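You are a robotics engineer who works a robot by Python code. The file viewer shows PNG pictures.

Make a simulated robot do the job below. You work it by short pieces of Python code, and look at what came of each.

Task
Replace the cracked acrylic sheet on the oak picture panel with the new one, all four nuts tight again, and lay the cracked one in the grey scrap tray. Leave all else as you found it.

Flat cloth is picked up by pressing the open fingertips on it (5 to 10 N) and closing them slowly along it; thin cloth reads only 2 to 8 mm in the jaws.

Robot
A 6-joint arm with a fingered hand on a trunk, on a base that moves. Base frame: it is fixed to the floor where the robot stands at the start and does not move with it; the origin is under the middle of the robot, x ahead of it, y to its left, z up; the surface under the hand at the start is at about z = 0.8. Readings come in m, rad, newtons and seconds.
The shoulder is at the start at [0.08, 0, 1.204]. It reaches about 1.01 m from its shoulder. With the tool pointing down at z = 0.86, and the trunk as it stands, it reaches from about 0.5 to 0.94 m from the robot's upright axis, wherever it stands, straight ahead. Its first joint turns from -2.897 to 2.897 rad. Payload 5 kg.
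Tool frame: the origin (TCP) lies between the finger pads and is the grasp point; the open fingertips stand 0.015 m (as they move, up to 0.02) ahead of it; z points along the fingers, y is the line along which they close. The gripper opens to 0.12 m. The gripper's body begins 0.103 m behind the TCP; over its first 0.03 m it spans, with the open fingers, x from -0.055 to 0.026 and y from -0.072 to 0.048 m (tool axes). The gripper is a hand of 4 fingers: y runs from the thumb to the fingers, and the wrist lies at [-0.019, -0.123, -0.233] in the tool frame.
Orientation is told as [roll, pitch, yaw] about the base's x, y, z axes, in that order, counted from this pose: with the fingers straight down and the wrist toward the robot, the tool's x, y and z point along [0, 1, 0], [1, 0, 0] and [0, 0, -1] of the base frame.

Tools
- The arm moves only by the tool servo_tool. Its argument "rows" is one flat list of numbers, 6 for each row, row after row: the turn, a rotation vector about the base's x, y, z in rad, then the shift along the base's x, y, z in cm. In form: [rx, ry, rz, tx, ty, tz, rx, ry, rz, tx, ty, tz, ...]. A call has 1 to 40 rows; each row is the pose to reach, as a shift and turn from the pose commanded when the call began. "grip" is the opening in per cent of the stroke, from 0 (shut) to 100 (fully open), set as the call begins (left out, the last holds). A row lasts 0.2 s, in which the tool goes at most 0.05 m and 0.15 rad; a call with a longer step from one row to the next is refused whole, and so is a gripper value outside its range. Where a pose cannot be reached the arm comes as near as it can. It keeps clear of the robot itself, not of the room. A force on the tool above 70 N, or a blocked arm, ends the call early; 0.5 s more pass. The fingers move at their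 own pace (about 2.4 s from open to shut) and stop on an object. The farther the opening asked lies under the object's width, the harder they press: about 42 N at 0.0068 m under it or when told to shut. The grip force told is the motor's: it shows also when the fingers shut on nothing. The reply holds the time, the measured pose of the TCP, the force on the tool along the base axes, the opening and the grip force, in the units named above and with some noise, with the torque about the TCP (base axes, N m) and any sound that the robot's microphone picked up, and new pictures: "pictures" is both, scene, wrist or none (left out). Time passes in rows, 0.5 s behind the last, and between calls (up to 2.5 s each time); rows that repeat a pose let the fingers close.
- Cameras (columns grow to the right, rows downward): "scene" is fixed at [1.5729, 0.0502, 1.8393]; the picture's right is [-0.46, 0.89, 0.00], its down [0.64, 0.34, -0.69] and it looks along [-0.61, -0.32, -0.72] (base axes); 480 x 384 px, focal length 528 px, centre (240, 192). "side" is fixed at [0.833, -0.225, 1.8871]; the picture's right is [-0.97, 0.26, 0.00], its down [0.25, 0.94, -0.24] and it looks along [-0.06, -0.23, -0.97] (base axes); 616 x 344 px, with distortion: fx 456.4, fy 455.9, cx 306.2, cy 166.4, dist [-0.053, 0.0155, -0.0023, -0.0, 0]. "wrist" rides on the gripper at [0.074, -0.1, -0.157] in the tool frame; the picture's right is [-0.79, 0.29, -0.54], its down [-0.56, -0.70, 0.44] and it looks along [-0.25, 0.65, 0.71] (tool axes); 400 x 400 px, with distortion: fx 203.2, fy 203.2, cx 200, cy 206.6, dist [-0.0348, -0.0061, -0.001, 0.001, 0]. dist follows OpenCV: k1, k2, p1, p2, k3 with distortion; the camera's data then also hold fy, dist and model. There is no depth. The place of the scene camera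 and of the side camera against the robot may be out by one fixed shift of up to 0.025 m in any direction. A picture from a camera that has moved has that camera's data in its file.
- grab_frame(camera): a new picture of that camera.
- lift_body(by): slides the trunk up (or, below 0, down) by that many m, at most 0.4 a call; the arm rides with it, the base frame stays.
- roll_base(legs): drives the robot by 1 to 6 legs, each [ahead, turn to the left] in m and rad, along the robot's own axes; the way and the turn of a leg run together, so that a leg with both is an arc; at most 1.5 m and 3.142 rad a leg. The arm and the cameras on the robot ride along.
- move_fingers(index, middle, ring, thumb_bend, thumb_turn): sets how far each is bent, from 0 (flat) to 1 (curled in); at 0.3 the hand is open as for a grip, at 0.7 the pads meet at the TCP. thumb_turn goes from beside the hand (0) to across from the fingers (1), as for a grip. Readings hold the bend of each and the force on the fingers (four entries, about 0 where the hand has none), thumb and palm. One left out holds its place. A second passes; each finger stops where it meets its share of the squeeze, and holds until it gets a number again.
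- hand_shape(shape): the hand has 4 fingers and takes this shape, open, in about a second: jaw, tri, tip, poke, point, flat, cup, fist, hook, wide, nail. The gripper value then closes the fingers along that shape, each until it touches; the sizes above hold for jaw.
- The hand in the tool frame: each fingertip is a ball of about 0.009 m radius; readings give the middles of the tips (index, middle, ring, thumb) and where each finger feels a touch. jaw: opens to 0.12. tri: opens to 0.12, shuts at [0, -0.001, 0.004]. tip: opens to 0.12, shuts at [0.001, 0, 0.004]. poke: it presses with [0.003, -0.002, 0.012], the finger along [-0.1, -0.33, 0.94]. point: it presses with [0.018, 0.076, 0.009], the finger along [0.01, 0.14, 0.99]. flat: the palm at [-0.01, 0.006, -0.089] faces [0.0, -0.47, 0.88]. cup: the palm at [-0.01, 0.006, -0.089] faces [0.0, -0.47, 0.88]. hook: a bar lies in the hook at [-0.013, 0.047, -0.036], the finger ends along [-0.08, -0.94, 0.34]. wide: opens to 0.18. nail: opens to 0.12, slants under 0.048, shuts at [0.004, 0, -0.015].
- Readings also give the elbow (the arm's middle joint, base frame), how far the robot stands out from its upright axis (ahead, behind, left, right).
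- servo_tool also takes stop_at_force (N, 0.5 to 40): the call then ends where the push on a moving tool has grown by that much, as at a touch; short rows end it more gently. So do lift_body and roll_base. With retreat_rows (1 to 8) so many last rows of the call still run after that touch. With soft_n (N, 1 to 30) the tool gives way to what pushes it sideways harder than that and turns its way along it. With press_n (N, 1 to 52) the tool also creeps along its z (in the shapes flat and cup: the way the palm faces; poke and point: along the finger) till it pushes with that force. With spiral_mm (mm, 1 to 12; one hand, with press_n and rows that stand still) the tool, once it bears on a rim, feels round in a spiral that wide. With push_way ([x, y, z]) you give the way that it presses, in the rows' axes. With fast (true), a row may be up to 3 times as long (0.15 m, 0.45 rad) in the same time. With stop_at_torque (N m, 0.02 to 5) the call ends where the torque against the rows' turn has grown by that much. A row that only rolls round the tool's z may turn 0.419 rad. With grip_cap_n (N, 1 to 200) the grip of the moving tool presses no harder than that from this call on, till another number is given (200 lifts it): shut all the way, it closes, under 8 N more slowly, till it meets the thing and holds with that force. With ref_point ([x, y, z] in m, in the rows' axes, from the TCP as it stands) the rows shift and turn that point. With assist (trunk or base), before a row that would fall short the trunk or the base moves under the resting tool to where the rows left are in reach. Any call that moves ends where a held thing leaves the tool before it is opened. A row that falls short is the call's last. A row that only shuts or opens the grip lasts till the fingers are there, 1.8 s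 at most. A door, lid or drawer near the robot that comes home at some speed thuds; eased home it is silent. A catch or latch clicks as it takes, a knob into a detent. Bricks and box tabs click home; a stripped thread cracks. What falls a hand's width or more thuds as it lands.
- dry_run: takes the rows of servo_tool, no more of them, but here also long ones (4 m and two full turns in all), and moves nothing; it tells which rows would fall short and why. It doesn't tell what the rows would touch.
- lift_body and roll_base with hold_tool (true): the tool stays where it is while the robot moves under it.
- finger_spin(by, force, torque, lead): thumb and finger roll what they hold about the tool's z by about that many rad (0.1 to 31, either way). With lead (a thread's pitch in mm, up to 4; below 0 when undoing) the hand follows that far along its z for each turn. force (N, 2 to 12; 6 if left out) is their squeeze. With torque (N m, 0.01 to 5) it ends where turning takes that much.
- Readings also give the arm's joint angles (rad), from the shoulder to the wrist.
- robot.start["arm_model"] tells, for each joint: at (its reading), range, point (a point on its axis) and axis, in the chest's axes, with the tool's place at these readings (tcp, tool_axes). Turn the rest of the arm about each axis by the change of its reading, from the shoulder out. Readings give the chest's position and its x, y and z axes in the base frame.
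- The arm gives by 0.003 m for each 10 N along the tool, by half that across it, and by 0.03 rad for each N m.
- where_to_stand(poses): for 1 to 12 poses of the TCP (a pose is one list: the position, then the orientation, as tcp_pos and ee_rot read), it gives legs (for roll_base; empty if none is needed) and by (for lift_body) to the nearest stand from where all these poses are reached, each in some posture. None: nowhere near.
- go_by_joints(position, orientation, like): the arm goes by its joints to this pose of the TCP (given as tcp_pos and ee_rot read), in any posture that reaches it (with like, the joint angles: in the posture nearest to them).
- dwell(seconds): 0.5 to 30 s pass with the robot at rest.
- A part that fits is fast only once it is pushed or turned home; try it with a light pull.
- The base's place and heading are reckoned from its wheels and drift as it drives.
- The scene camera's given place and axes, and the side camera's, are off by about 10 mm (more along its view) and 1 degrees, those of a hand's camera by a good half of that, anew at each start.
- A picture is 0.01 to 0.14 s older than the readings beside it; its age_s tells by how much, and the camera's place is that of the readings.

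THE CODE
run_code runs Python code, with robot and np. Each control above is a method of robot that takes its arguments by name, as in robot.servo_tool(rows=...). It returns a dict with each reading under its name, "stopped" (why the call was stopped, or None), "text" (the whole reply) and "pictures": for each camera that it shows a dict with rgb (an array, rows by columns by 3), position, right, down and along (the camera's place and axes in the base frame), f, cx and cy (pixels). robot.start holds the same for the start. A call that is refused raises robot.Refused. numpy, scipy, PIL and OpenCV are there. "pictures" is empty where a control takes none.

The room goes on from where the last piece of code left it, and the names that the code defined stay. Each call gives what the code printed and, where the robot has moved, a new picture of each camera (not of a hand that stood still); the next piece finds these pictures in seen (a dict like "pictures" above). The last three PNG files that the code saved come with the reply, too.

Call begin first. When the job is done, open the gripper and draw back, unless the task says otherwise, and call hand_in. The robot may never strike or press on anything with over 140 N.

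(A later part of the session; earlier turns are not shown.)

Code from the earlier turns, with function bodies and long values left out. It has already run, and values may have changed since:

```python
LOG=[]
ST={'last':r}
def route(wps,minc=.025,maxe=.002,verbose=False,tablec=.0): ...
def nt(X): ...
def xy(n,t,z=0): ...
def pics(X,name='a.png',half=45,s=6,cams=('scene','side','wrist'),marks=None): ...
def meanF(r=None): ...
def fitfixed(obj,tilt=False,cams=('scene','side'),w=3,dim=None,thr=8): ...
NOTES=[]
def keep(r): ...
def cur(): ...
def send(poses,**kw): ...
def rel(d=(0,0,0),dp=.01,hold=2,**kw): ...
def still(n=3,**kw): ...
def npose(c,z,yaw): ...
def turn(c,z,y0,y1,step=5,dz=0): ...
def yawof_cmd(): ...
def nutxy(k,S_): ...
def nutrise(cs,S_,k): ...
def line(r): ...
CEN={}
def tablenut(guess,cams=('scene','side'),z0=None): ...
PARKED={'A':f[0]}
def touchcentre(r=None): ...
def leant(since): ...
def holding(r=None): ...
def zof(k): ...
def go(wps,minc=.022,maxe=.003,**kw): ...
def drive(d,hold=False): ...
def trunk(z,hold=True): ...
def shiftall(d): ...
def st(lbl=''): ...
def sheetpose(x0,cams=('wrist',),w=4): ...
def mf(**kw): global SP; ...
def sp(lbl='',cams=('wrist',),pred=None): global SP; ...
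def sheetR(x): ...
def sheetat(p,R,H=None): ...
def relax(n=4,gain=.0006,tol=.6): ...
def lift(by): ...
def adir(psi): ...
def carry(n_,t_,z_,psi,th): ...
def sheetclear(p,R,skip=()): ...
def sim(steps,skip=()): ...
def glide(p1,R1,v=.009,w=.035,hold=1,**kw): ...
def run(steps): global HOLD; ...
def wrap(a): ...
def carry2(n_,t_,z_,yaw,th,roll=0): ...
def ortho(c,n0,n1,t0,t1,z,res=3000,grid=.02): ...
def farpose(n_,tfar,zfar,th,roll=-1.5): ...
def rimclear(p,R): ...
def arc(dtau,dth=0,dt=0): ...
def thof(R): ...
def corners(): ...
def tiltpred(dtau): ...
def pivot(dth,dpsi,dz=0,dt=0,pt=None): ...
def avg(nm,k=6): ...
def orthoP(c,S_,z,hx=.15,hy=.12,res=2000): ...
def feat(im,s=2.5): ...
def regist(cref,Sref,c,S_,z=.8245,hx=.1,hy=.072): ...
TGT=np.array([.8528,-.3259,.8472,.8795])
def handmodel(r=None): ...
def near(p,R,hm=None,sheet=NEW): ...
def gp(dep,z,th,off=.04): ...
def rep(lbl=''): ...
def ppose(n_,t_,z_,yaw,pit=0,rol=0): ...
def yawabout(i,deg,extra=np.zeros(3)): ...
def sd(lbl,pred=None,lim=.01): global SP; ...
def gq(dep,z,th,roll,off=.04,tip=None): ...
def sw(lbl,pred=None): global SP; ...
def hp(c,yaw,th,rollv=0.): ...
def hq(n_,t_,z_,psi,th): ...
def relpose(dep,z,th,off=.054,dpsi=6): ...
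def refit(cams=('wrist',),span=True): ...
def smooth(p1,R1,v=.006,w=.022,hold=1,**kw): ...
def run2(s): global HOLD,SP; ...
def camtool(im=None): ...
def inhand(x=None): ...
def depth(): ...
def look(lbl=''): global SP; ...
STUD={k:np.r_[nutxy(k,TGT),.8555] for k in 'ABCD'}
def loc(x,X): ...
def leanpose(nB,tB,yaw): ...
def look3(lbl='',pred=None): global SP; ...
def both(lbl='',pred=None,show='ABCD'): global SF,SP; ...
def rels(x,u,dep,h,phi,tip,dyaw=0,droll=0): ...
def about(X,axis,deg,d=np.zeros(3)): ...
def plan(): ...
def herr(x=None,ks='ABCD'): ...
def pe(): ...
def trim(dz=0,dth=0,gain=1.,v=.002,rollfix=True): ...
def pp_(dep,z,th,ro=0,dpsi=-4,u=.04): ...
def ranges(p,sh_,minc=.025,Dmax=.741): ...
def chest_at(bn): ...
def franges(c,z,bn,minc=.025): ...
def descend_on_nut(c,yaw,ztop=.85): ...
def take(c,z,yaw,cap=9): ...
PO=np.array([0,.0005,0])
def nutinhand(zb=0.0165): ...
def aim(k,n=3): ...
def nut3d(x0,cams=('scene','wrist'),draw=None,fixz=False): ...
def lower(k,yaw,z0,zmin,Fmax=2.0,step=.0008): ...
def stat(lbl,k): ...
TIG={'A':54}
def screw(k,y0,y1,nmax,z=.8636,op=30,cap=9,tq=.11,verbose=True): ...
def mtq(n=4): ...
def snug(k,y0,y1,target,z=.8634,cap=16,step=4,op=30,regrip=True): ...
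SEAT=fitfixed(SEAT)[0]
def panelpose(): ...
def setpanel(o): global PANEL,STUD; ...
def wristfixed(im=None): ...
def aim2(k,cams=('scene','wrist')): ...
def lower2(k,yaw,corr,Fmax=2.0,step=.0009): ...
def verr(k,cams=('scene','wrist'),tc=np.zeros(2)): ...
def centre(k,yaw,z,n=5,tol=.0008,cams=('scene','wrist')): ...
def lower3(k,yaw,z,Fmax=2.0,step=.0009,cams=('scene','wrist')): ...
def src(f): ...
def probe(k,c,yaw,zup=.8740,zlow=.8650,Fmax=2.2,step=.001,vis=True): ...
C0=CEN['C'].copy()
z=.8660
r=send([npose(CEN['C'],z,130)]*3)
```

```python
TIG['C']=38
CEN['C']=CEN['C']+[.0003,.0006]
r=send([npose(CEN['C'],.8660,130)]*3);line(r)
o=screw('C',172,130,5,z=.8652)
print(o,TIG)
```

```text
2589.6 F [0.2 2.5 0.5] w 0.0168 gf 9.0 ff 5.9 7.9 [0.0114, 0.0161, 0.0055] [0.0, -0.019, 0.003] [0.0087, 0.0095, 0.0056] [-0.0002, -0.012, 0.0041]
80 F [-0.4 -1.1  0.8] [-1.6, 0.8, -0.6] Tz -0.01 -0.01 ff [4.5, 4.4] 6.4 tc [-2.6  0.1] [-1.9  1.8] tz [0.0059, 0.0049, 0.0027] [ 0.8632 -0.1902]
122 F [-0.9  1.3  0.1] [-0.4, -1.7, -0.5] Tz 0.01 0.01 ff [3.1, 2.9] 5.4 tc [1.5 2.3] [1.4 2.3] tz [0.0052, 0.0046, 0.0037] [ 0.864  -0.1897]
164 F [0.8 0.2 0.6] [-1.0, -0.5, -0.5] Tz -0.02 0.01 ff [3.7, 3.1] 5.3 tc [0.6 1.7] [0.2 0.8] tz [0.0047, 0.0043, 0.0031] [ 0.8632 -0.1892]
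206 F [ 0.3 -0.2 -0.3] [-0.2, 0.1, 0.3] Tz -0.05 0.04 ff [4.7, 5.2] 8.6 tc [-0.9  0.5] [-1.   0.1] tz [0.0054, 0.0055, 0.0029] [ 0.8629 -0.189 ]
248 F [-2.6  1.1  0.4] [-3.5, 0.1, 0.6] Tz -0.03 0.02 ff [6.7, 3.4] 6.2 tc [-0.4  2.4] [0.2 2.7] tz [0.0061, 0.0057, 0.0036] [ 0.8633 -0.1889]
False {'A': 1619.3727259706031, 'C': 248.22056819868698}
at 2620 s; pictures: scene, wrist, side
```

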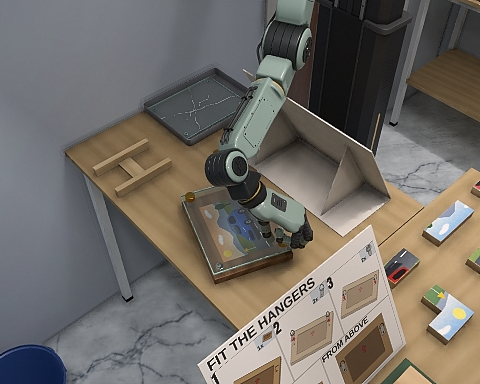

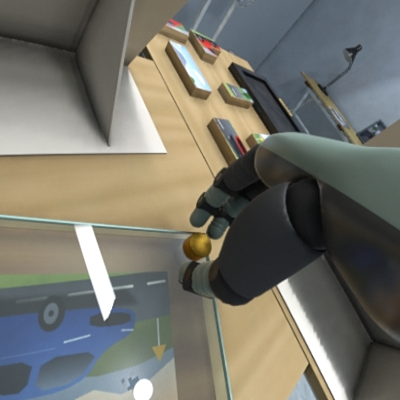

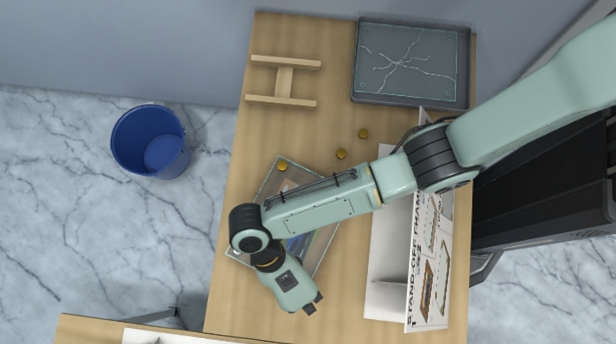

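```python
o=screw('C',172,130,14,z=.8646)
print(o,TIG)
```

```text
291 F [-0.8 -0.3  0.4] [0.6, 2.1, 0.1] Tz 0.03 0.04 ff [3.0, 4.9] 5.5 tc [-0.4 -0.4] [-1.2  0.1] tz [0.0063, 0.0058, 0.005] [ 0.8631 -0.1881]
332 F [1.1 1.1 0.1] [-0.4, 0.4, 0.5] Tz -0.02 0.02 ff [4.4, 6.0] 9.0 tc [1.1 1.7] [0.7 1.8] tz [0.0041, 0.0045, 0.0019] [ 0.8635 -0.1883]
375 F [0.2 0.6 0.6] [1.5, 0.8, -0.7] Tz 0.0 0.01 ff [4.3, 5.1] 7.0 tc [-0.9 -1.8] [-0.4 -1.2] tz [0.0049, 0.0043, 0.0029] [ 0.863  -0.1879]
417 F [-0.8  0.7  0.1] [0.7, 2.9, -0.1] Tz -0.03 0.0 ff [6.0, 5.2] 7.4 tc [ 1.4 -0.9] [ 0.7 -0.2] tz [0.0046, 0.0047, 0.003] [ 0.8635 -0.1886]
458 F [ 0.2  0.  -0.5] [-1.7, 0.8, 0.0] Tz 0.06 0.02 ff [3.6, 3.5] 4.7 tc [-2.1  1.4] [-1.8  2.6] tz [0.0051, 0.0055, 0.0031] [ 0.8632 -0.1891]
500 F [-0.3 -0.9  0.8] [-1.7, -1.6, -0.2] Tz -0.01 0.04 ff [5.9, 3.5] 8.3 tc [0.1 0.1] [0.7 0.4] tz [0.0044, 0.0039, 0.0024] [ 0.8638 -0.1883]
543 F [-0.9 -0.7  0.5] [-2.1, 0.5, -0.3] Tz 0.02 0.04 ff [4.1, 2.2] 4.7 tc [ 0.3 -0.1] [-0.2  0.7] tz [0.0054, 0.0039, 0.0029] [ 0.8636 -0.1884]
585 F [-0.2  0.1 -0.5] [-0.8, -0.7, 1.4] Tz 0.01 0.03 ff [4.1, 3.8] 7.9 tc [-0.5  0.8] [0.2 1.3] tz [0.0045, 0.0034, 0.0031] [ 0.8637 -0.1885]
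626 F [ 0.  -0.7 -0.2] [2.3, 0.9, 3.1] Tz -0.02 0.02 ff [4.3, 5.4] 8.3 tc [ 0.3 -0.3] [ 0.2 -0.3] tz [0.0051, 0.0045, 0.0028] [ 0.8636 -0.1883]
668 F [-1.1 -0.6 -0.4] [-0.5, -1.3, 1.9] Tz 0.0 0.03 ff [5.8, 2.4] 7.3 tc [-0.1  0.4] [0.2 0.4] tz [0.0052, 0.004, 0.0025] [ 0.8637 -0.1886]
711 F [-1.7 -1.1  0. ] [-4.2, 0.5, 1.1] Tz -0.01 -0.01 ff [6.2, 3.1] 4.9 tc [-1.5  1.6] [-0.2  1.5] tz [0.0057, 0.0053, 0.0043] [ 0.8637 -0.1887]
752 F [-0.3  0.1  0.3] [-1.8, -1.3, 0.1] Tz 0.02 0.03 ff [4.6, 2.1] 6.3 tc [0.9 0.7] [2.7 0.9] tz [0.0045, 0.0036, 0.0034] [ 0.8638 -0.1881]
795 F [-0.6  0.1  0.9] [0.4, -0.2, -0.6] Tz 0.0 0.04 ff [4.0, 2.8] 6.5 tc [ 0.  -1.2] [ 0.2 -0.5] tz [0.0063, 0.0039, 0.0023] [ 0.8631 -0.1883]
837 F [ 0.2 -0.9  0.2] [0.6, -0.2, 0.2] Tz 0.04 0.0 ff [4.2, 4.4] 7.4 tc [-1.1 -0.4] [-1.8  0.2] tz [0.0037, 0.0038, 0.0026] [ 0.8633 -0.1888]
False {'A': 1619.3727259706031, 'C': 836.6433535046659}
at 2697 s; pictures: scene, wrist, side
```

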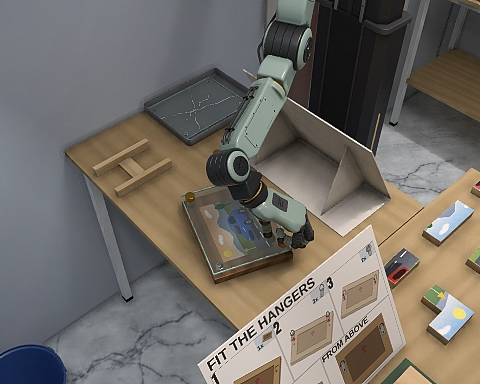

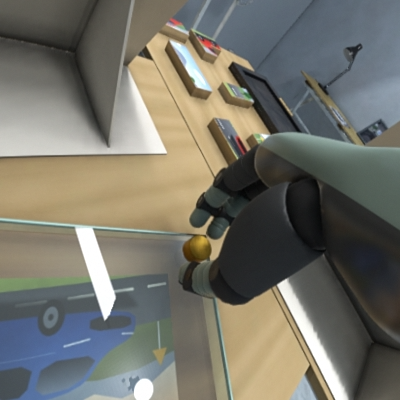

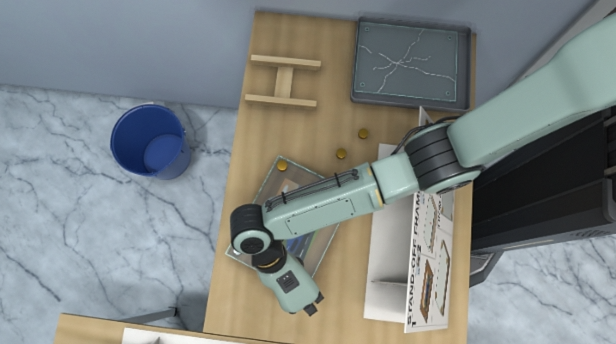

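```python
o=screw('C',172,130,24,z=.8640)
print(o,TIG)
```

```text
879 F [ 0.2 -0.2  0.4] [0.0, -0.4, -0.4] Tz 0.02 0.01 ff [3.6, 3.7] 5.8 tc [0.4 0.5] [0.9 1.5] tz [0.0036, 0.0041, 0.0036] [ 0.8639 -0.1888]
920 F [-0.9  0.5 -0.2] [-2.1, 1.3, 1.7] Tz -0.04 0.05 ff [6.9, 5.4] 7.6 tc [-0.8 -0.5] [-1.9 -0.6] tz [0.0047, 0.0041, 0.0047] [ 0.8636 -0.1887]
962 F [-3.   0.9 -0.7] [-2.9, -2.1, -1.1] Tz 0.02 0.03 ff [6.0, 3.2] 7.5 tc [-0.   1.5] [-0.3  1.1] tz [0.0051, 0.0051, 0.0024] [ 0.8642 -0.1889]
1004 F [-0.8  0.2 -0.2] [-0.3, 0.4, -0.1] Tz 0.02 0.0 ff [5.2, 5.3] 7.6 tc [-1.   0.7] [-0.5  1.6] tz [0.0046, 0.005, 0.003] [ 0.8641 -0.1886]
1047 F [-1.6 -0.4 -0.1] [-2.1, -0.2, 0.3] Tz -0.01 0.02 ff [3.9, 2.1] 4.9 tc [0.4 0.5] [0.8 0.5] tz [0.0051, 0.0051, 0.0042] [ 0.8643 -0.1882]
1088 F [-1.  -0.2  0.2] [-0.9, 1.3, 0.2] Tz 0.02 0.01 ff [5.9, 3.4] 5.9 tc [0.4 1.2] [-0.   0.2] tz [0.0051, 0.005, 0.0038] [ 0.8641 -0.1883]
1130 F [ 0.6 -1.3  0.3] [1.8, -2.5, 0.0] Tz 0.02 0.04 ff [4.0, 3.5] 10.0 tc [0.3 1.6] [0.2 0.6] tz [0.0049, 0.0043, 0.0043] [ 0.864  -0.1883]
1173 F [-1.8  0.9  0.4] [0.3, 1.0, 1.1] Tz 0.01 0.01 ff [2.8, 3.0] 5.1 tc None [1.5 0.1] tz [0.005, 0.0039, 0.0028] [ 0.8638 -0.1881]
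1214 F [-0.3  0.6  1. ] [0.6, 4.6, -0.3] Tz 0.02 0.04 ff [3.9, 7.1] 6.5 tc [-0.5 -0.8] [-0.6  0.5] tz [0.0048, 0.0054, 0.0034] [ 0.8633 -0.1885]
1256 F [ 0.7  1.  -0.2] [-1.5, -0.7, 0.0] Tz 0.01 0.02 ff [2.7, 3.6] 5.2 tc [-0.2  1.8] [0.3 1.8] tz [0.0042, 0.0054, 0.0038] [ 0.8636 -0.1886]
1298 F [1.1 1.1 1. ] [-0.7, -1.0, -0.3] Tz 0.0 0.02 ff [4.3, 3.5] 6.9 tc [-0.4  1.3] [-0.4  1.2] tz [0.0046, 0.0052, 0.004] [ 0.8634 -0.1881]
1341 F [-0.4  0.1  0.2] [2.1, 1.8, 1.4] Tz 0.0 0.02 ff [4.8, 4.8] 8.1 tc [ 0.7 -2.3] [-0.2 -1.2] tz [0.005, 0.005, 0.0045] [ 0.8635 -0.1878]
1382 F [-0.2 -1.   0.5] [-1.1, 0.8, -0.3] Tz 0.0 0.01 ff [5.2, 5.0] 7.7 tc [-0.2 -0.5] [-1.1  0.5] tz [0.0051, 0.0048, 0.0029] [ 0.8637 -0.1887]
1424 F [-1.6  0.2 -0.1] [-2.0, 3.4, -0.9] Tz 0.04 0.03 ff [4.9, 6.2] 6.3 tc [-0.9 -0. ] [0.1 0.7] tz [0.0057, 0.0045, 0.0045] [ 0.864  -0.1888]
1466 F [-0.2  1.7  0.3] [-3.2, -1.8, 0.9] Tz 0.01 0.02 ff [4.6, 3.8] 8.3 tc [-0.2  1.3] [1.1 1.7] tz [0.0043, 0.0052, 0.0041] [ 0.8642 -0.1888]
1508 F [-0.2  0.3  0.3] [0.1, 0.1, 0.6] Tz -0.04 0.02 ff [5.6, 3.3] 8.4 tc [1.7 0. ] [ 0.8 -0. ] tz [0.0045, 0.0051, 0.0049] [ 0.8639 -0.1885]
1550 F [-0.5  0.9 -0.1] [-3.4, 0.6, 0.3] Tz 0.01 0.07 ff [4.2, 4.1] 6.0 tc [-2.7  0.2] [-0.3  0.7] tz [0.0048, 0.0054, 0.0034] [ 0.8635 -0.1888]
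1592 F [-2.6 -0.4  0.3] [-2.9, 1.8, -0.5] Tz 0.02 0.06 ff [4.2, 4.6] 4.8 tc [-1.2  0.8] [-1.1  1.2] tz [0.0048, 0.0051, 0.0041] [ 0.8641 -0.1886]
  >> 2799.7 stopped in row 6: the torque grew by the amount asked; the commanded pose is now the measured one
STOPPED stopped in row 6: the torque grew by the amount asked; the commanded pose is now the measured one
1621 F [-1.6 -0.9 -0.4] [-0.8, -0.1, 0.5] Tz -0.02 0.12 ff [7.6, 4.6] 7.1 tc [-0.9  0. ] [0.1 0.4] tz [0.0042, 0.0035, 0.004] [ 0.8644 -0.1883]
True {'A': 1619.3727259706031, 'C': 1621.3065368081407}
at 2800 s; pictures: scene, wrist, side
```

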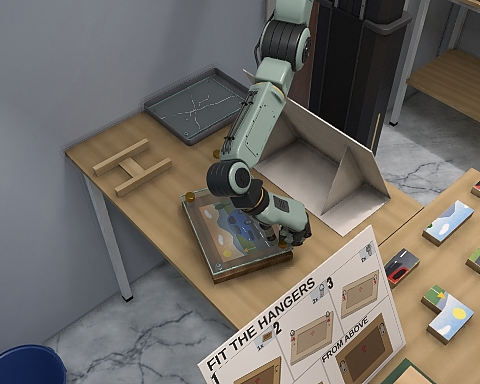

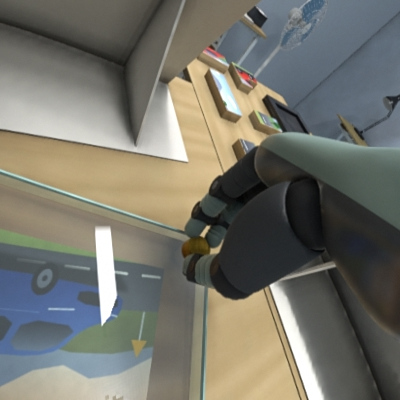

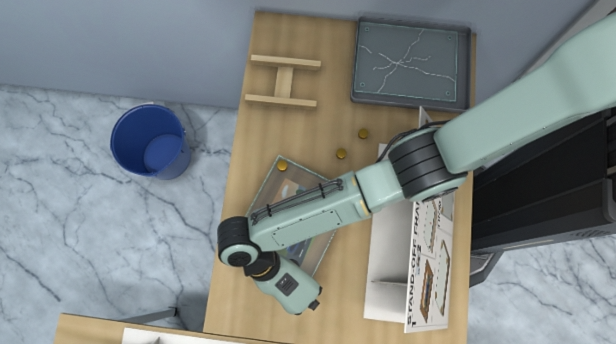

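```python
print(snug('C',170,134,.17,z=.8638))
```

```text
start T 0.010 [ 0.6 -0.4 -0.1] [7.1, 7.6, 0.0, 0.0, 14.8]
turned 4 T 0.067 [ 0.4 -3.3 -0.3] ff [8.2, 6.8] 16.2 tips [0.0112, 0.0142] [0.0, -0.0189] panel -0.01 deg
turned 8 T 0.117 [-0.1 -6.1  0. ] ff [10.0, 5.6] 15.5 tips [0.0112, 0.0142] [-0.0003, -0.0188] panel 0.02 deg
turned 12 T 0.123 [ 1.6 -7.4  0.6] ff [9.4, 5.8] 16.6 tips [0.0126, 0.0131] [0.0003, -0.0191] panel -0.01 deg
turned 16 T 0.143 [ 0.9 -8.9  0.7] ff [10.2, 5.9] 17.2 tips [0.0126, 0.0131] [0.0003, -0.0191] panel 0.03 deg
turned 20 T 0.143 [-0.6 -6.1  0.7] ff [10.7, 7.3] 16.3 tips [0.0126, 0.0131] [0.0003, -0.0191] panel -0.04 deg
turned 24 T 0.133 [-2.4 -5.6  0.4] ff [12.5, 9.9] 16.6 tips [0.0123, 0.0139] [0.0002, -0.0187] panel -0.05 deg
turned 28 T 0.133 [-2.  -3.1 -1.5] ff [11.7, 9.2] 15.3 tips [0.0123, 0.0139] [-0.0003, -0.0182] panel -0.37 deg
turned 32 T 0.137 [-3.8 -1.7  0.2] ff [9.9, 9.5] 14.3 tips [0.0112, 0.0136] [0.0043, -0.0175] panel -0.47 deg
turned 36 T 0.093 [-5.  -1.7  1.4] ff [7.5, 11.6] 15.5 tips [0.0118, 0.0137] [0.002, -0.0167] panel -0.49 deg
(134, np.float64(0.09333333333333334))
at 2820 s; pictures: scene, wrist, side
```

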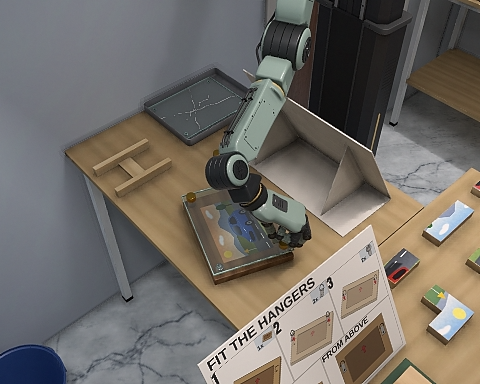

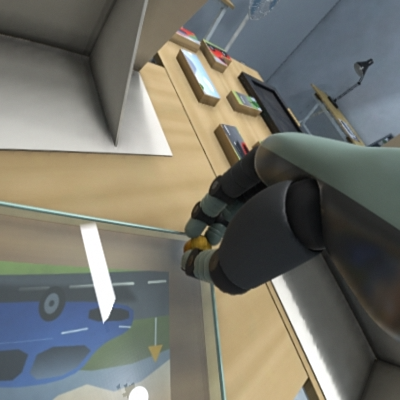

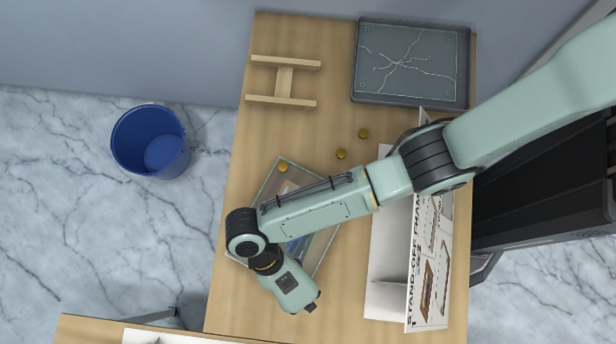

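```python
r=still(2,grip=33);line(r)
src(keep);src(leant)
print([ (k,type(v).__name__, len(v) if hasattr(v,'__len__') else '') for k,v in ST.items()])
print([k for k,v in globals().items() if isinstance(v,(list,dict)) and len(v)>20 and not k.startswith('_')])
```

```text
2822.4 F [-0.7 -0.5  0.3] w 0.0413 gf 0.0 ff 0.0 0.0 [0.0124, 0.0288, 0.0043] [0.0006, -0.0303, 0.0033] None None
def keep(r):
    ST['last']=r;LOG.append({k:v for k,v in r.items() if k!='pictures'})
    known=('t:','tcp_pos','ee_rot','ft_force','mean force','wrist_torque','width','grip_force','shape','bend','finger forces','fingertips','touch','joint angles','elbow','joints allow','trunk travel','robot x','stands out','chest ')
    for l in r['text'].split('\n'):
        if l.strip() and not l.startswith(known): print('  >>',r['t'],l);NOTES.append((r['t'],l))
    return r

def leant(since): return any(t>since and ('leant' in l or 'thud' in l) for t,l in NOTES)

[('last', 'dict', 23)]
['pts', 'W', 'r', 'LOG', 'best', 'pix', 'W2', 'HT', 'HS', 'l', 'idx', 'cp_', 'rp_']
at 2822 s; pictures: scene, wrist, side
```

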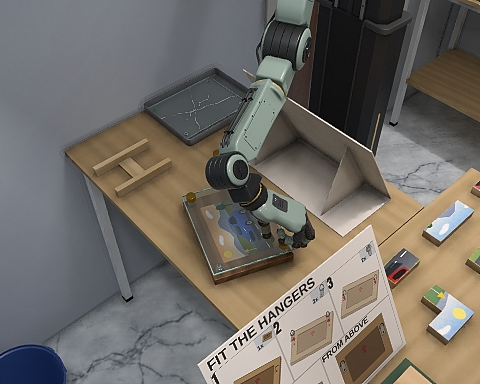

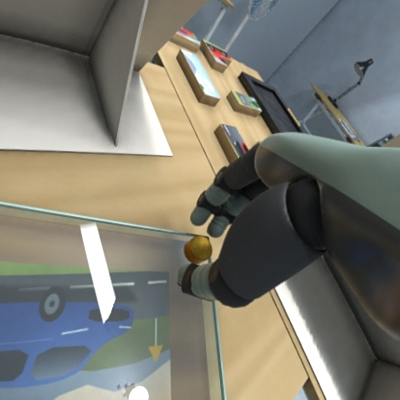

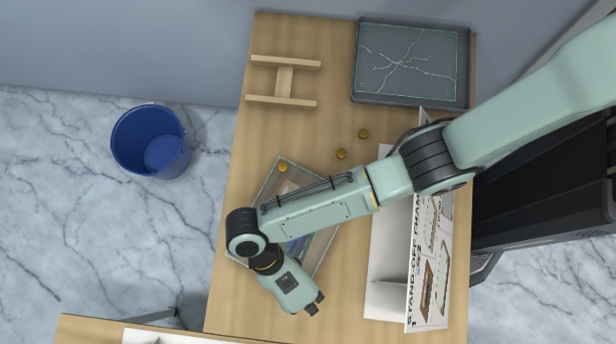

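```python
print(len(LOG))
for k in 'ABCD':
    S=np.array(nutxy(k,TGT))
    L=[r for r in LOG if 'tcp_pos' in r and r['t']<1500 and np.linalg.norm(np.array(r['tcp_pos'][:2])-S)<.015 and r['tcp_pos'][2]<.872 and r['grip_force']>2]
    print(k,len(L))
    for r in L[:14]: print('   ',r['t'],r['shape'],'yaw %.0f'%np.degrees(r['ee_rot'][2]),'T',r['wrist_torque'],'gf',r['grip_force'],'F',r['ft_force'],r['stopped'])
print([n for n in NOTES if n[0]<900][:30])
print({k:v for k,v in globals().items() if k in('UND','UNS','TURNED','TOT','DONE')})
```

```text
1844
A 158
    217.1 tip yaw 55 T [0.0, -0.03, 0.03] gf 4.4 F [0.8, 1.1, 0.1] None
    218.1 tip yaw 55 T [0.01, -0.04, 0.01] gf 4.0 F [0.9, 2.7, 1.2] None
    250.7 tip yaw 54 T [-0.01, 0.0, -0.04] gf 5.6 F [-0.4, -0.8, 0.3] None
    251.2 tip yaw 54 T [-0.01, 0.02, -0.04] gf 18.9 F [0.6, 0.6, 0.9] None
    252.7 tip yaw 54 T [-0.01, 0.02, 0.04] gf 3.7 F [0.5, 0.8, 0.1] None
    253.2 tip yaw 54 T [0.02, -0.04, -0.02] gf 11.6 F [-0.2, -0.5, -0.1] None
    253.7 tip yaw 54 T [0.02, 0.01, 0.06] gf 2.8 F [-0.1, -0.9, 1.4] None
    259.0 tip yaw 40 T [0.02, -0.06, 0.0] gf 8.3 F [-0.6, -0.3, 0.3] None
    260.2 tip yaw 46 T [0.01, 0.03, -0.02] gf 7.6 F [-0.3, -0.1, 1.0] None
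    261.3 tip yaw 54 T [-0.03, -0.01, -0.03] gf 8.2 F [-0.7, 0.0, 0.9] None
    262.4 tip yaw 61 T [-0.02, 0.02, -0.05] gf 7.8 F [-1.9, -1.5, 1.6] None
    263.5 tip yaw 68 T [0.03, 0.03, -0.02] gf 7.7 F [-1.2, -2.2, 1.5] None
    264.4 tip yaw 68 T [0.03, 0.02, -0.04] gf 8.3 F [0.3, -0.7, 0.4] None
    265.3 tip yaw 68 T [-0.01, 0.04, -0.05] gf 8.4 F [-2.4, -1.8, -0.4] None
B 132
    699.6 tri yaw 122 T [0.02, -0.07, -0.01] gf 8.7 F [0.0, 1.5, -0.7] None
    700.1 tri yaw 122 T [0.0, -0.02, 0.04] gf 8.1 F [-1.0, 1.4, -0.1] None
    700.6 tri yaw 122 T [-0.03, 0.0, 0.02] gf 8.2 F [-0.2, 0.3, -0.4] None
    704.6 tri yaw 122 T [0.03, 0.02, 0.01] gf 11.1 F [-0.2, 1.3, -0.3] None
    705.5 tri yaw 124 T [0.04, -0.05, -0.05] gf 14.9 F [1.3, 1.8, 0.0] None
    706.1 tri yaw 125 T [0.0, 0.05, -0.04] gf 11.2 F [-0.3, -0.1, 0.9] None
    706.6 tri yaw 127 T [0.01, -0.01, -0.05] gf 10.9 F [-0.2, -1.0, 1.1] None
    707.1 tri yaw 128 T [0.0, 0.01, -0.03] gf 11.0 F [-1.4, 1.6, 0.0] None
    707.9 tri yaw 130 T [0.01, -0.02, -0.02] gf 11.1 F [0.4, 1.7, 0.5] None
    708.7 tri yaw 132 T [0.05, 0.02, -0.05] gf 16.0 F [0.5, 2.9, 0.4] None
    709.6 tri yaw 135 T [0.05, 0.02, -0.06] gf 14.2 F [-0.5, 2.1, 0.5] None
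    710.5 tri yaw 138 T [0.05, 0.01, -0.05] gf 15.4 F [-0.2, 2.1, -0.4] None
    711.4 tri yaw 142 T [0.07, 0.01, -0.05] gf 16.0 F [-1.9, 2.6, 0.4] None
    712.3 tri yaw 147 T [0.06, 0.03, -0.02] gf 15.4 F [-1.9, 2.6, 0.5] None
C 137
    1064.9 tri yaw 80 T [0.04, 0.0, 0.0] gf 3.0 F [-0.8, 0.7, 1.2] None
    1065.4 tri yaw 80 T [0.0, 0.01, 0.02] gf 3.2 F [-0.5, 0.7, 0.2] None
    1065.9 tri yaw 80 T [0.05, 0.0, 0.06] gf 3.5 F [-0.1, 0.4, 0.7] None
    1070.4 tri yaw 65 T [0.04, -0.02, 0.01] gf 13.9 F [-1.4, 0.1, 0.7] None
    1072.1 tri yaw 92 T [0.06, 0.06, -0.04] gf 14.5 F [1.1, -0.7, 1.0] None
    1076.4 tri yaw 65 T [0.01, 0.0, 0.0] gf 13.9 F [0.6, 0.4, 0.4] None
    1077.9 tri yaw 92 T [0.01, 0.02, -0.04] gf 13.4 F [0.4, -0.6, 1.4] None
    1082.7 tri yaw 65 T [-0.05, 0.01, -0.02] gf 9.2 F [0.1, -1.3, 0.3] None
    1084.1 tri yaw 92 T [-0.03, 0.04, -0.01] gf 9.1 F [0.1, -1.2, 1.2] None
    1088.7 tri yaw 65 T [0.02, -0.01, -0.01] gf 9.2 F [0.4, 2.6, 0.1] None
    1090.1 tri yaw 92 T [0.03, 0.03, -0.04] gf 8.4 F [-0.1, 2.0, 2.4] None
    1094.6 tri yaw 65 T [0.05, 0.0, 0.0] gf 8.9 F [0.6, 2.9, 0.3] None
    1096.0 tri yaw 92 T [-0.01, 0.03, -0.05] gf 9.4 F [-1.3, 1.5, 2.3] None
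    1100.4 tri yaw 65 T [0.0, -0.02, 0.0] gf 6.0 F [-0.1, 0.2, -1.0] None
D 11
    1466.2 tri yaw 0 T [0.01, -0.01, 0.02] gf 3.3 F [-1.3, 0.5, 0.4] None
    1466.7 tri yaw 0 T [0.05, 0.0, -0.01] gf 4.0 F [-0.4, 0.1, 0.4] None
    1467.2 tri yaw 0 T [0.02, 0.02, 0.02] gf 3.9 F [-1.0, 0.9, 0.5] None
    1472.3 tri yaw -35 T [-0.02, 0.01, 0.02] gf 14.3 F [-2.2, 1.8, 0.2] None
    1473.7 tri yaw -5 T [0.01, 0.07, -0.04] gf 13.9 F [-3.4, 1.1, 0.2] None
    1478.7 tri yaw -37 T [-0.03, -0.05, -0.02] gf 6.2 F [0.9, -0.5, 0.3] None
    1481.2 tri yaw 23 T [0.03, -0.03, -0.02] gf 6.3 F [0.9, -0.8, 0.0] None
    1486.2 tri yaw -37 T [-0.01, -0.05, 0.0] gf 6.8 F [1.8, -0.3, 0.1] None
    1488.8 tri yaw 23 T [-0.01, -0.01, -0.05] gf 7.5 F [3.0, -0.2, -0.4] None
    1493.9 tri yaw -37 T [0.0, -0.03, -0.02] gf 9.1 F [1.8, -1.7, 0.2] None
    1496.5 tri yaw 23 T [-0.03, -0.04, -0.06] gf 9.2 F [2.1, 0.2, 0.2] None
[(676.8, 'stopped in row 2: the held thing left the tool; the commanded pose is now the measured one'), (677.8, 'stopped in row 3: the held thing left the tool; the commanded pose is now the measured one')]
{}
at 2822 s; pictures: none, as the robot has not moved
```

```python
r=rel((0,0,.03),dp=.006);line(r)
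print(r['joint angles'])
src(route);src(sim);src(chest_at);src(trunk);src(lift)
for k in 'ABCD': print(k,nt(STUD[k]))
print(PARKED)
for bn in (.36,.345,.335,.32,.305,.29):
    print(bn,'pA',franges(PARKED['A'],.817,bn),'pB',franges(PARKED['B'],.817,bn),'D',franges(STUD['D'],.864,bn),'B',franges(STUD['B'],.864,bn))
```

```text
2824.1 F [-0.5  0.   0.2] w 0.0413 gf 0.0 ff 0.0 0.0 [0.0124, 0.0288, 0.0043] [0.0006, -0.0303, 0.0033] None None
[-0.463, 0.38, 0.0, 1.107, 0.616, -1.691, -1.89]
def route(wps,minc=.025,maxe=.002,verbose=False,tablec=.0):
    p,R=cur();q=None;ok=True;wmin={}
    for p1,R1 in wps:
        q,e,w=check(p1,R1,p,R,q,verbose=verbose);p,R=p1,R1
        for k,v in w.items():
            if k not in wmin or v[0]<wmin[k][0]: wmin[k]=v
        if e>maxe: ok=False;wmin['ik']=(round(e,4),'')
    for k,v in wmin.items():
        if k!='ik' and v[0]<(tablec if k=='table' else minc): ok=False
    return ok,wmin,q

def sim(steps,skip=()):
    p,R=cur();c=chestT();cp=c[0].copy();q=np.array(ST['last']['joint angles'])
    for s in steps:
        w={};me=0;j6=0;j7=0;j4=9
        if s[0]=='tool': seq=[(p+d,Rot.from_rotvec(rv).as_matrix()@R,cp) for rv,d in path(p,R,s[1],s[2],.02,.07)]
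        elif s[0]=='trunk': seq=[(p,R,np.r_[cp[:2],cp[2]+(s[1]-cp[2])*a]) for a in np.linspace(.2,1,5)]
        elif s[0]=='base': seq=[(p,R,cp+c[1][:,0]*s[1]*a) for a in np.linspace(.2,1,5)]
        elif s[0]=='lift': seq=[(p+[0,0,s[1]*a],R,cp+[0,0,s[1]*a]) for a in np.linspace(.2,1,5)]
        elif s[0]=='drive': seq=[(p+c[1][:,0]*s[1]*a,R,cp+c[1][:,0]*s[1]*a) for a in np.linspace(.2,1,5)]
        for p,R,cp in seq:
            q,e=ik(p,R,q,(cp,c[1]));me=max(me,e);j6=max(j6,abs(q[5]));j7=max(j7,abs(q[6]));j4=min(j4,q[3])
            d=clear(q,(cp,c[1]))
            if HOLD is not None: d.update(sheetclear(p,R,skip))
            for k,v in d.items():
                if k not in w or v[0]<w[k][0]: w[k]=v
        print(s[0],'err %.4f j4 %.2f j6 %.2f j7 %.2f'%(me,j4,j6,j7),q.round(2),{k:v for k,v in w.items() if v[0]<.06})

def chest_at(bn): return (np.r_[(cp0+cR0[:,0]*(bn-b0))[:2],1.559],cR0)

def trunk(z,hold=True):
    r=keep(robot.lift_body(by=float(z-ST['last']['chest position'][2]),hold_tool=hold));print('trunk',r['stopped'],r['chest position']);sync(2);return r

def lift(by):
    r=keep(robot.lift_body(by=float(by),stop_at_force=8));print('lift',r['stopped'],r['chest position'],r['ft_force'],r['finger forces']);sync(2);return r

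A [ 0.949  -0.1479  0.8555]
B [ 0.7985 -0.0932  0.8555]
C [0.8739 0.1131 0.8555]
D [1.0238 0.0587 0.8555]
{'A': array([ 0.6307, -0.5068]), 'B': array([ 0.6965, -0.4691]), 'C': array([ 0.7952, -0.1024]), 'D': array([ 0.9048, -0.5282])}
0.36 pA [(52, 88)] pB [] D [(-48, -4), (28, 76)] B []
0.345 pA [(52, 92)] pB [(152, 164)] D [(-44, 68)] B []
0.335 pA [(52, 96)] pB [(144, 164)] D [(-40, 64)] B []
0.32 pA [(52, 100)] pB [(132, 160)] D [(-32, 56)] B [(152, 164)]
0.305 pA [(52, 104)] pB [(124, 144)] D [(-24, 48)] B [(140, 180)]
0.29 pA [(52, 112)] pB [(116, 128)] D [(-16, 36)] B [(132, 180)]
at 2824 s; pictures: scene, wrist, side
```

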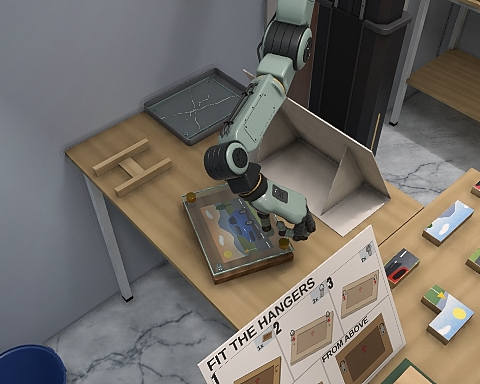

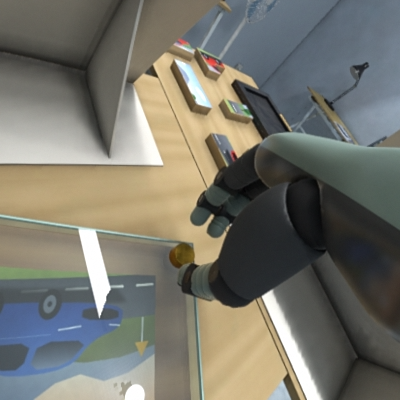

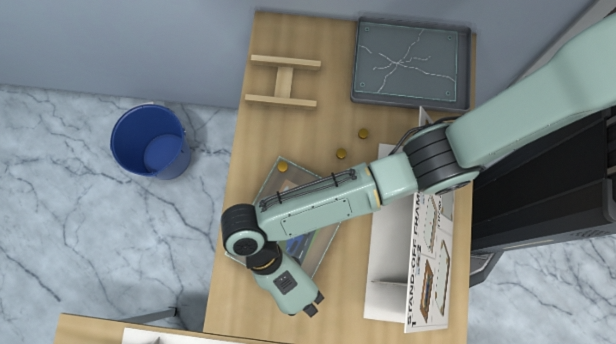

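```python
W1=npose(xy(.92,-.02,0),.91,100)
W2_=npose(xy(.90,-.20,0),.90,72)
sim([('tool',*W1),('base',-.093),('tool',*W2_),('tool',*npose(PARKED['A'],.88,72)),('tool',*npose(PARKED['A'],.817,72)),('tool',*npose(PARKED['A'],.89,72)),('tool',*npose(xy(.90,-.20,0),.90,62)),('tool',*npose(STUD['D'],.89,50)),('tool',*npose(STUD['D'],.864,50)),('tool',*npose(STUD['D'],.864,-20))])
```

```text
tool err 0.0000 j4 1.16 j6 1.70 j7 1.85 [-0.12  0.2   0.    1.42  0.65 -1.65 -1.61] {'card': (0.017, 'fore')}
base err 0.0000 j4 1.02 j6 1.64 j7 1.70 [-0.1   0.46  0.    1.02  0.64 -1.56 -1.7 ] {'card': (0.022, 'fore')}
tool err 0.0000 j4 1.07 j6 1.57 j7 1.68 [ 0.27  0.29  0.    1.26  0.65 -1.54 -1.57] {'card': (0.027, 'fore')}
tool err 0.0000 j4 1.31 j6 1.71 j7 1.77 [ 0.53  0.04  0.    1.53  0.63 -1.71 -1.77] {'card': (0.025, 'fore')}
tool err 0.0000 j4 1.30 j6 1.67 j7 1.88 [ 0.53  0.07  0.    1.3   0.62 -1.55 -1.88] {'card': (0.041, 'fore'), 'table': (0.0, 'hand')}
tool err 0.0000 j4 1.37 j6 1.74 j7 1.85 [ 0.53  0.03  0.    1.56  0.63 -1.74 -1.75] {'card': (0.044, 'fore'), 'table': (0.018, 'hand')}
tool err 0.0000 j4 1.35 j6 1.70 j7 1.70 [ 0.27  0.23  0.    1.35  0.64 -1.46 -1.42] {'card': (0.023, 'fore')}
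tool err 0.0000 j4 0.86 j6 1.43 j7 1.38 [-0.26  0.52  0.    0.86  0.48 -0.89 -0.85] {'card': (0.021, 'fore')}
tool err 0.0000 j4 0.70 j6 0.85 j7 0.92 [-0.26  0.57  0.    0.7   0.53 -0.8  -0.92] {'table': (0.047, 'hand')}
tool err 0.0000 j4 0.75 j6 0.92 j7 1.12 [-0.52  0.53  0.    0.77 -0.6  -0.92  1.12] {'card': (0.035, 'fore'), 'table': (0.047, 'hand')}
at 2824 s; pictures: none, as the robot has not moved
```

```python
W1=npose(xy(.90,.0,0),.885,120)
W1b=npose(xy(.89,-.08,0),.885,110)
W2_=npose(xy(.87,-.24,0),.88,80)
sim([('tool',*npose(xy(.89,.05,0),.892,130)),('tool',*W1),('base',-.093),('tool',*W1b),('tool',*W2_),('tool',*npose(PARKED['A'],.87,72)),('tool',*npose(PARKED['A'],.817,72)),('tool',*npose(PARKED['A'],.87,72)),('tool',*npose(xy(.88,-.24,0),.88,75)),('tool',*npose(xy(.91,-.06,0),.88,75)),('tool',*npose(STUD['D'],.88,56)),('tool',*npose(STUD['D'],.864,50)),('tool',*npose(STUD['D'],.864,-20))])
```

```text
tool err 0.0000 j4 1.14 j6 1.75 j7 1.93 [-0.33  0.32  0.    1.19  0.6  -1.75 -1.93] {'card': (0.03, 'fore')}
tool err 0.0000 j4 1.21 j6 1.75 j7 1.91 [-0.2   0.27  0.    1.25  0.61 -1.73 -1.89] {'card': (0.021, 'fore')}
base err 0.0000 j4 0.76 j6 1.72 j7 2.02 [-0.17  0.57  0.    0.76  0.59 -1.6  -2.02] {'card': (0.028, 'fore')}
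tool err 0.0000 j4 0.82 j6 1.67 j7 2.00 [-0.01  0.44  0.    0.98  0.6  -1.67 -1.96] {'card': (0.045, 'fore')}
tool err 0.0000 j4 1.02 j6 1.67 j7 1.93 [ 0.36  0.3   0.    1.18  0.63 -1.63 -1.79] {'card': (0.024, 'fore')}
tool err 0.0000 j4 1.25 j6 1.69 j7 1.78 [ 0.53  0.04  0.    1.5   0.63 -1.69 -1.78] {'card': (0.029, 'fore'), 'table': (0.053, 'hand')}
tool err 0.0000 j4 1.30 j6 1.64 j7 1.88 [ 0.53  0.07  0.    1.3   0.62 -1.55 -1.88] {'card': (0.041, 'fore'), 'table': (0.0, 'hand')}
tool err 0.0000 j4 1.37 j6 1.69 j7 1.85 [ 0.53  0.04  0.    1.5   0.63 -1.69 -1.78] {'card': (0.044, 'fore'), 'table': (0.018, 'hand')}
tool err 0.0000 j4 1.19 j6 1.67 j7 1.77 [ 0.36  0.3   0.    1.19  0.64 -1.58 -1.72] {'card': (0.029, 'fore'), 'table': (0.055, 'hand')}
tool err 0.0000 j4 1.20 j6 1.56 j7 1.69 [-0.02  0.28  0.    1.21  0.64 -1.36 -1.42] {'card': (0.016, 'fore')}
tool err 0.0000 j4 0.72 j6 1.31 j7 1.37 [-0.24  0.58  0.    0.72  0.56 -0.89 -1.03] {'card': (0.02, 'fore')}
tool err 0.0000 j4 0.70 j6 0.84 j7 0.98 [-0.26  0.57  0.    0.7   0.53 -0.8  -0.92] {'table': (0.047, 'hand')}
tool err 0.0000 j4 0.75 j6 0.92 j7 1.12 [-0.52  0.53  0.    0.77 -0.6  -0.92  1.12] {'card': (0.035, 'fore'), 'table': (0.047, 'hand')}
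at 2824 s; pictures: none, as the robot has not moved
```

```python
sim([('base',-.04),('tool',*npose(xy(.89,.0,0),.888,124)),('base',-.053),('tool',*npose(xy(.895,-.08,0),.888,110)),('tool',*npose(xy(.89,-.25,0),.885,88)),('tool',*npose(PARKED['A'],.87,72)),('tool',*npose(PARKED['A'],.817,72)),('tool',*npose(PARKED['A'],.87,72)),('tool',*npose(xy(.90,-.26,0),.885,75)),('tool',*npose(xy(.96,-.21,0),.90,68)),('tool',*npose(xy(.98,-.06,0),.90,62)),('tool',*npose(STUD['D'],.88,52))])
```

```text
base err 0.0000 j4 0.92 j6 1.69 j7 1.95 [-0.44  0.49  0.    0.92  0.6  -1.65 -1.95] {'card': (0.043, 'fore')}
tool err 0.0000 j4 0.97 j6 1.74 j7 1.97 [-0.2   0.37  0.    1.1   0.59 -1.74 -1.97] {'card': (0.037, 'fore')}
base err 0.0000 j4 0.79 j6 1.72 j7 2.05 [-0.18  0.56  0.    0.79  0.58 -1.65 -2.05] {'card': (0.042, 'fore')}
tool err 0.0000 j4 0.84 j6 1.67 j7 2.03 [-0.01  0.46  0.    0.96  0.6  -1.67 -1.96] {'card': (0.048, 'fore')}
tool err 0.0000 j4 0.99 j6 1.68 j7 1.95 [ 0.35  0.42  0.    1.02  0.61 -1.66 -1.92] {'card': (0.037, 'fore')}
tool err 0.0000 j4 1.11 j6 1.69 j7 1.89 [ 0.53  0.04  0.    1.5   0.63 -1.69 -1.78] {'card': (0.034, 'fore'), 'table': (0.053, 'hand')}
tool err 0.0000 j4 1.30 j6 1.64 j7 1.88 [ 0.53  0.07  0.    1.3   0.62 -1.55 -1.88] {'card': (0.041, 'fore'), 'table': (0.0, 'hand')}
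tool err 0.0000 j4 1.37 j6 1.69 j7 1.85 [ 0.53  0.04  0.    1.5   0.63 -1.69 -1.78] {'card': (0.044, 'fore'), 'table': (0.018, 'hand')}
tool err 0.0000 j4 1.09 j6 1.67 j7 1.77 [ 0.38  0.37  0.    1.09  0.64 -1.57 -1.75] {'card': (0.037, 'fore'), 'table': (0.055, 'hand')}
tool err 0.0000 j4 1.03 j6 1.54 j7 1.70 [ 0.26  0.44  0.    1.03  0.65 -1.43 -1.56] {'card': (0.043, 'fore')}
tool err 0.0000 j4 1.05 j6 1.41 j7 1.51 [-0.03  0.39  0.    1.1   0.6  -1.22 -1.21] {'card': (0.039, 'fore')}
tool err 0.0000 j4 0.78 j6 1.17 j7 1.17 [-0.25  0.55  0.    0.78  0.52 -0.87 -0.93] {'card': (0.041, 'fore')}
at 2824 s; pictures: none, as the robot has not moved
```

```python
t0=ST['last']['t']
r=drive(-.04,True);print(r['joint angles'])
go([npose(xy(.89,.0,0),.888,124)],dp=.015,dr=.06)
r=drive(-.053,True);print(r['joint angles'])
go([npose(xy(.895,-.08,0),.888,110),npose(xy(.89,-.25,0),.885,88),npose(PARKED['A'],.875,72)],dp=.015,dr=.06)
r=still(2,grip=36);line(r);print(r['joint angles'],leant(t0))
o=panelpose();print(TGT)
print(tablenut(PARKED['A']),tablenut(PARKED['B']))
print({k:nutrise([avg('scene',4)],(o[0]+o[1])/2,k) for k in 'AC'})
```

```text
base None [ 0.3841 -0.1772  0.    ] -0.0252
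[-0.431, 0.499, 0.0, 0.911, 0.606, -1.648, -1.96]
route True {'card': (0.037, 'fore'), 'card2': (0.126, 'hand'), 'table': (0.071, 'hand'), 'wall': (0.347, 'upper')}
base None [ 0.3271 -0.1774  0.    ] -0.0262
[-0.176, 0.559, 0.0, 0.794, 0.578, -1.649, -2.059]
route True {'card': (0.036, 'fore'), 'card2': (0.244, 'hand'), 'table': (0.058, 'hand'), 'wall': (0.154, 'wrist')}
2839.7 F [ 0.2 -0.4  0.3] w 0.0443 gf 0.0 ff 0.0 0.0 [0.0121, 0.031, 0.0038] [0.0003, -0.0324, 0.0034] None None
[0.524, 0.044, 0.0, 1.503, 0.634, -1.691, -1.778] False
panel [ 0.8534 -0.3232  0.8472  0.8596] [ 0.8535 -0.3232  0.8472  0.8598]
[ 0.8522 -0.3259  0.8472  0.8746]
(array([ 0.63  , -0.5074]), [24, 9], 0.27) (array([ 0.695 , -0.4693]), [24, 24], 0.25)
{'A': np.float64(-0.99), 'C': np.float64(-1.76)}
at 2840 s; pictures: scene, wrist, side
```

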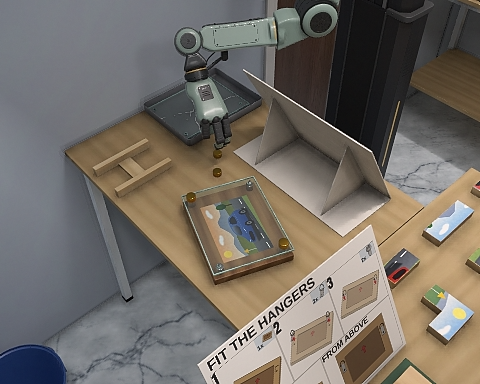

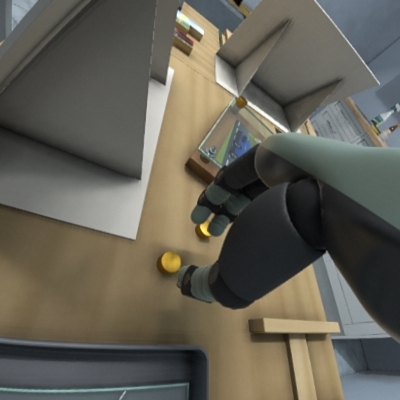

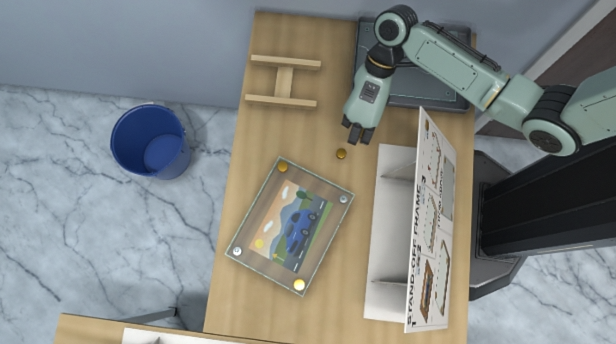

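```python
setpanel(o);SEAT=fitfixed(SEAT)[0];SEAT=fitfixed(SEAT)[0];print(SEAT,STUD)
c,z=descend_on_nut([.6303,-.5071],72);print(c,z)
pics(np.r_[c,.81],'a.png',half=30,s=8)
```

```text
[ 0.8539 -0.3241  0.8469  0.8582] {'A': array([ 0.8422, -0.4589,  0.8555]), 'B': array([ 0.7209, -0.3544,  0.8555]), 'C': array([ 0.8646, -0.1883,  0.8555]), 'D': array([ 0.9855, -0.2923,  0.8555])}
wrist nut (array([ 0.6297, -0.5073]), [24], 0.62) cam-cmd [ 0.0009 -0.0004  0.0008]
0.8228 0.6 0.2 0.8243; 0.8216 0.4 0.1 0.8215; 0.8204 -0.5 0.1 0.8209; 0.8192 0.1 0.1 0.8179; 0.818 0.6 0.1 0.8175; 0.8168 0.1 0.1 0.8164; 0.8156 2.1 1.8 0.816; 
2846.1 F [ 0.9 -0.2  2.1] w 0.0445 gf 0.0 ff 0.0 1.8 [0.0121, 0.031, 0.0038] [0.0003, -0.0324, 0.0034] None [0.0048, -0.0355, 0.0149]
[ 0.6295 -0.507 ] 0.8156000000000001
at 2846 s; pictures: scene, wrist, side, a.png
```

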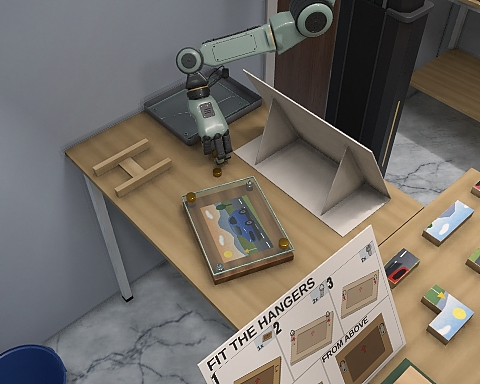

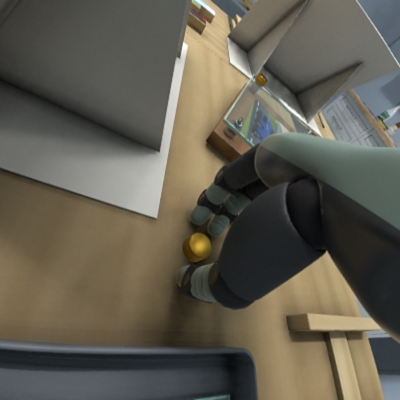

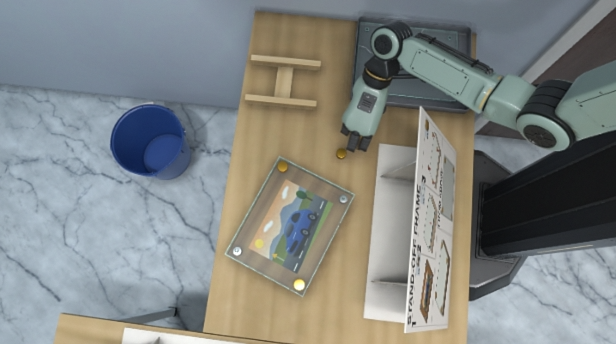

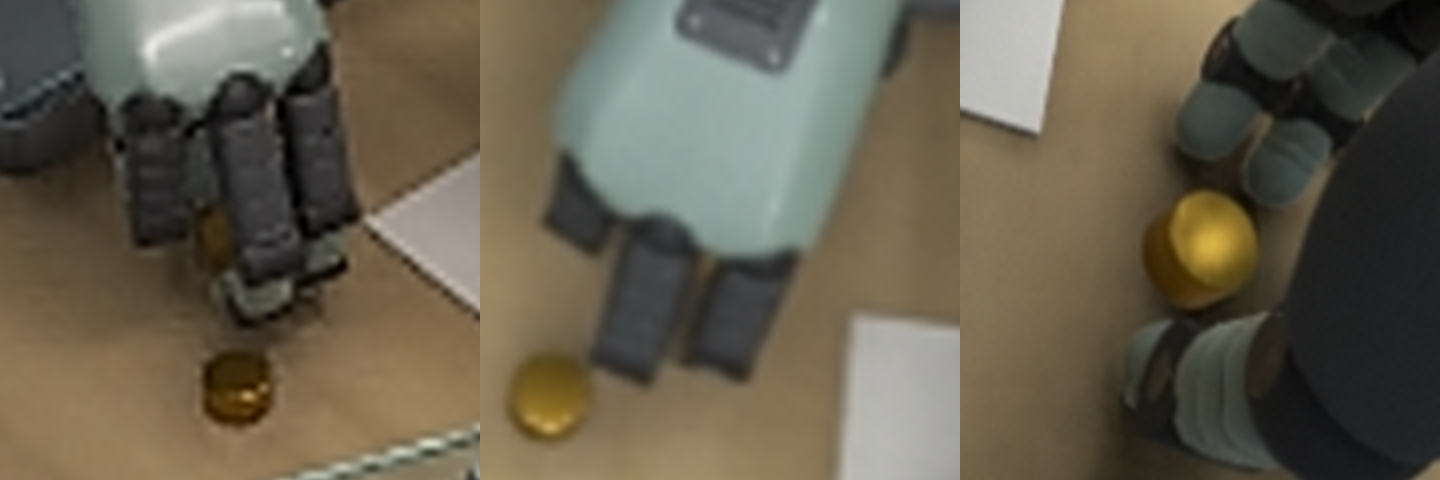

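```python
ok=take(c,.8172,72);print(ok)
pics(cur()[0]-[0,0,.008],'a.png',half=30,s=8)
```

```text
2849.3 F [-0.1  0.2  0.1] w 0.0186 gf 6.6 ff 2.9 5.5 [0.0106, 0.0164, 0.0037] [0.0002, -0.0215, 0.0029] [0.0077, 0.0104, 0.0059] [0.0009, -0.0129, 0.0031]
centre [ 0.0009 -0.0001] True [[0.0077, 0.0104, 0.0059], [-0.0076, 0.0089, 0.0043], None, [0.0009, -0.0129, 0.0031]]
2851.6 F [ 0.2 -0.2 -0.6] w 0.0166 gf 5.5 ff 2.6 5.2 [0.0122, 0.0165, 0.0051] [0.001, -0.0205, 0.004] [0.0074, 0.0107, 0.0049] [0.0016, -0.0136, 0.0042]
centre [ 0.0011 -0.0004] True
True
at 2852 s; pictures: scene, wrist, side, a.png
```

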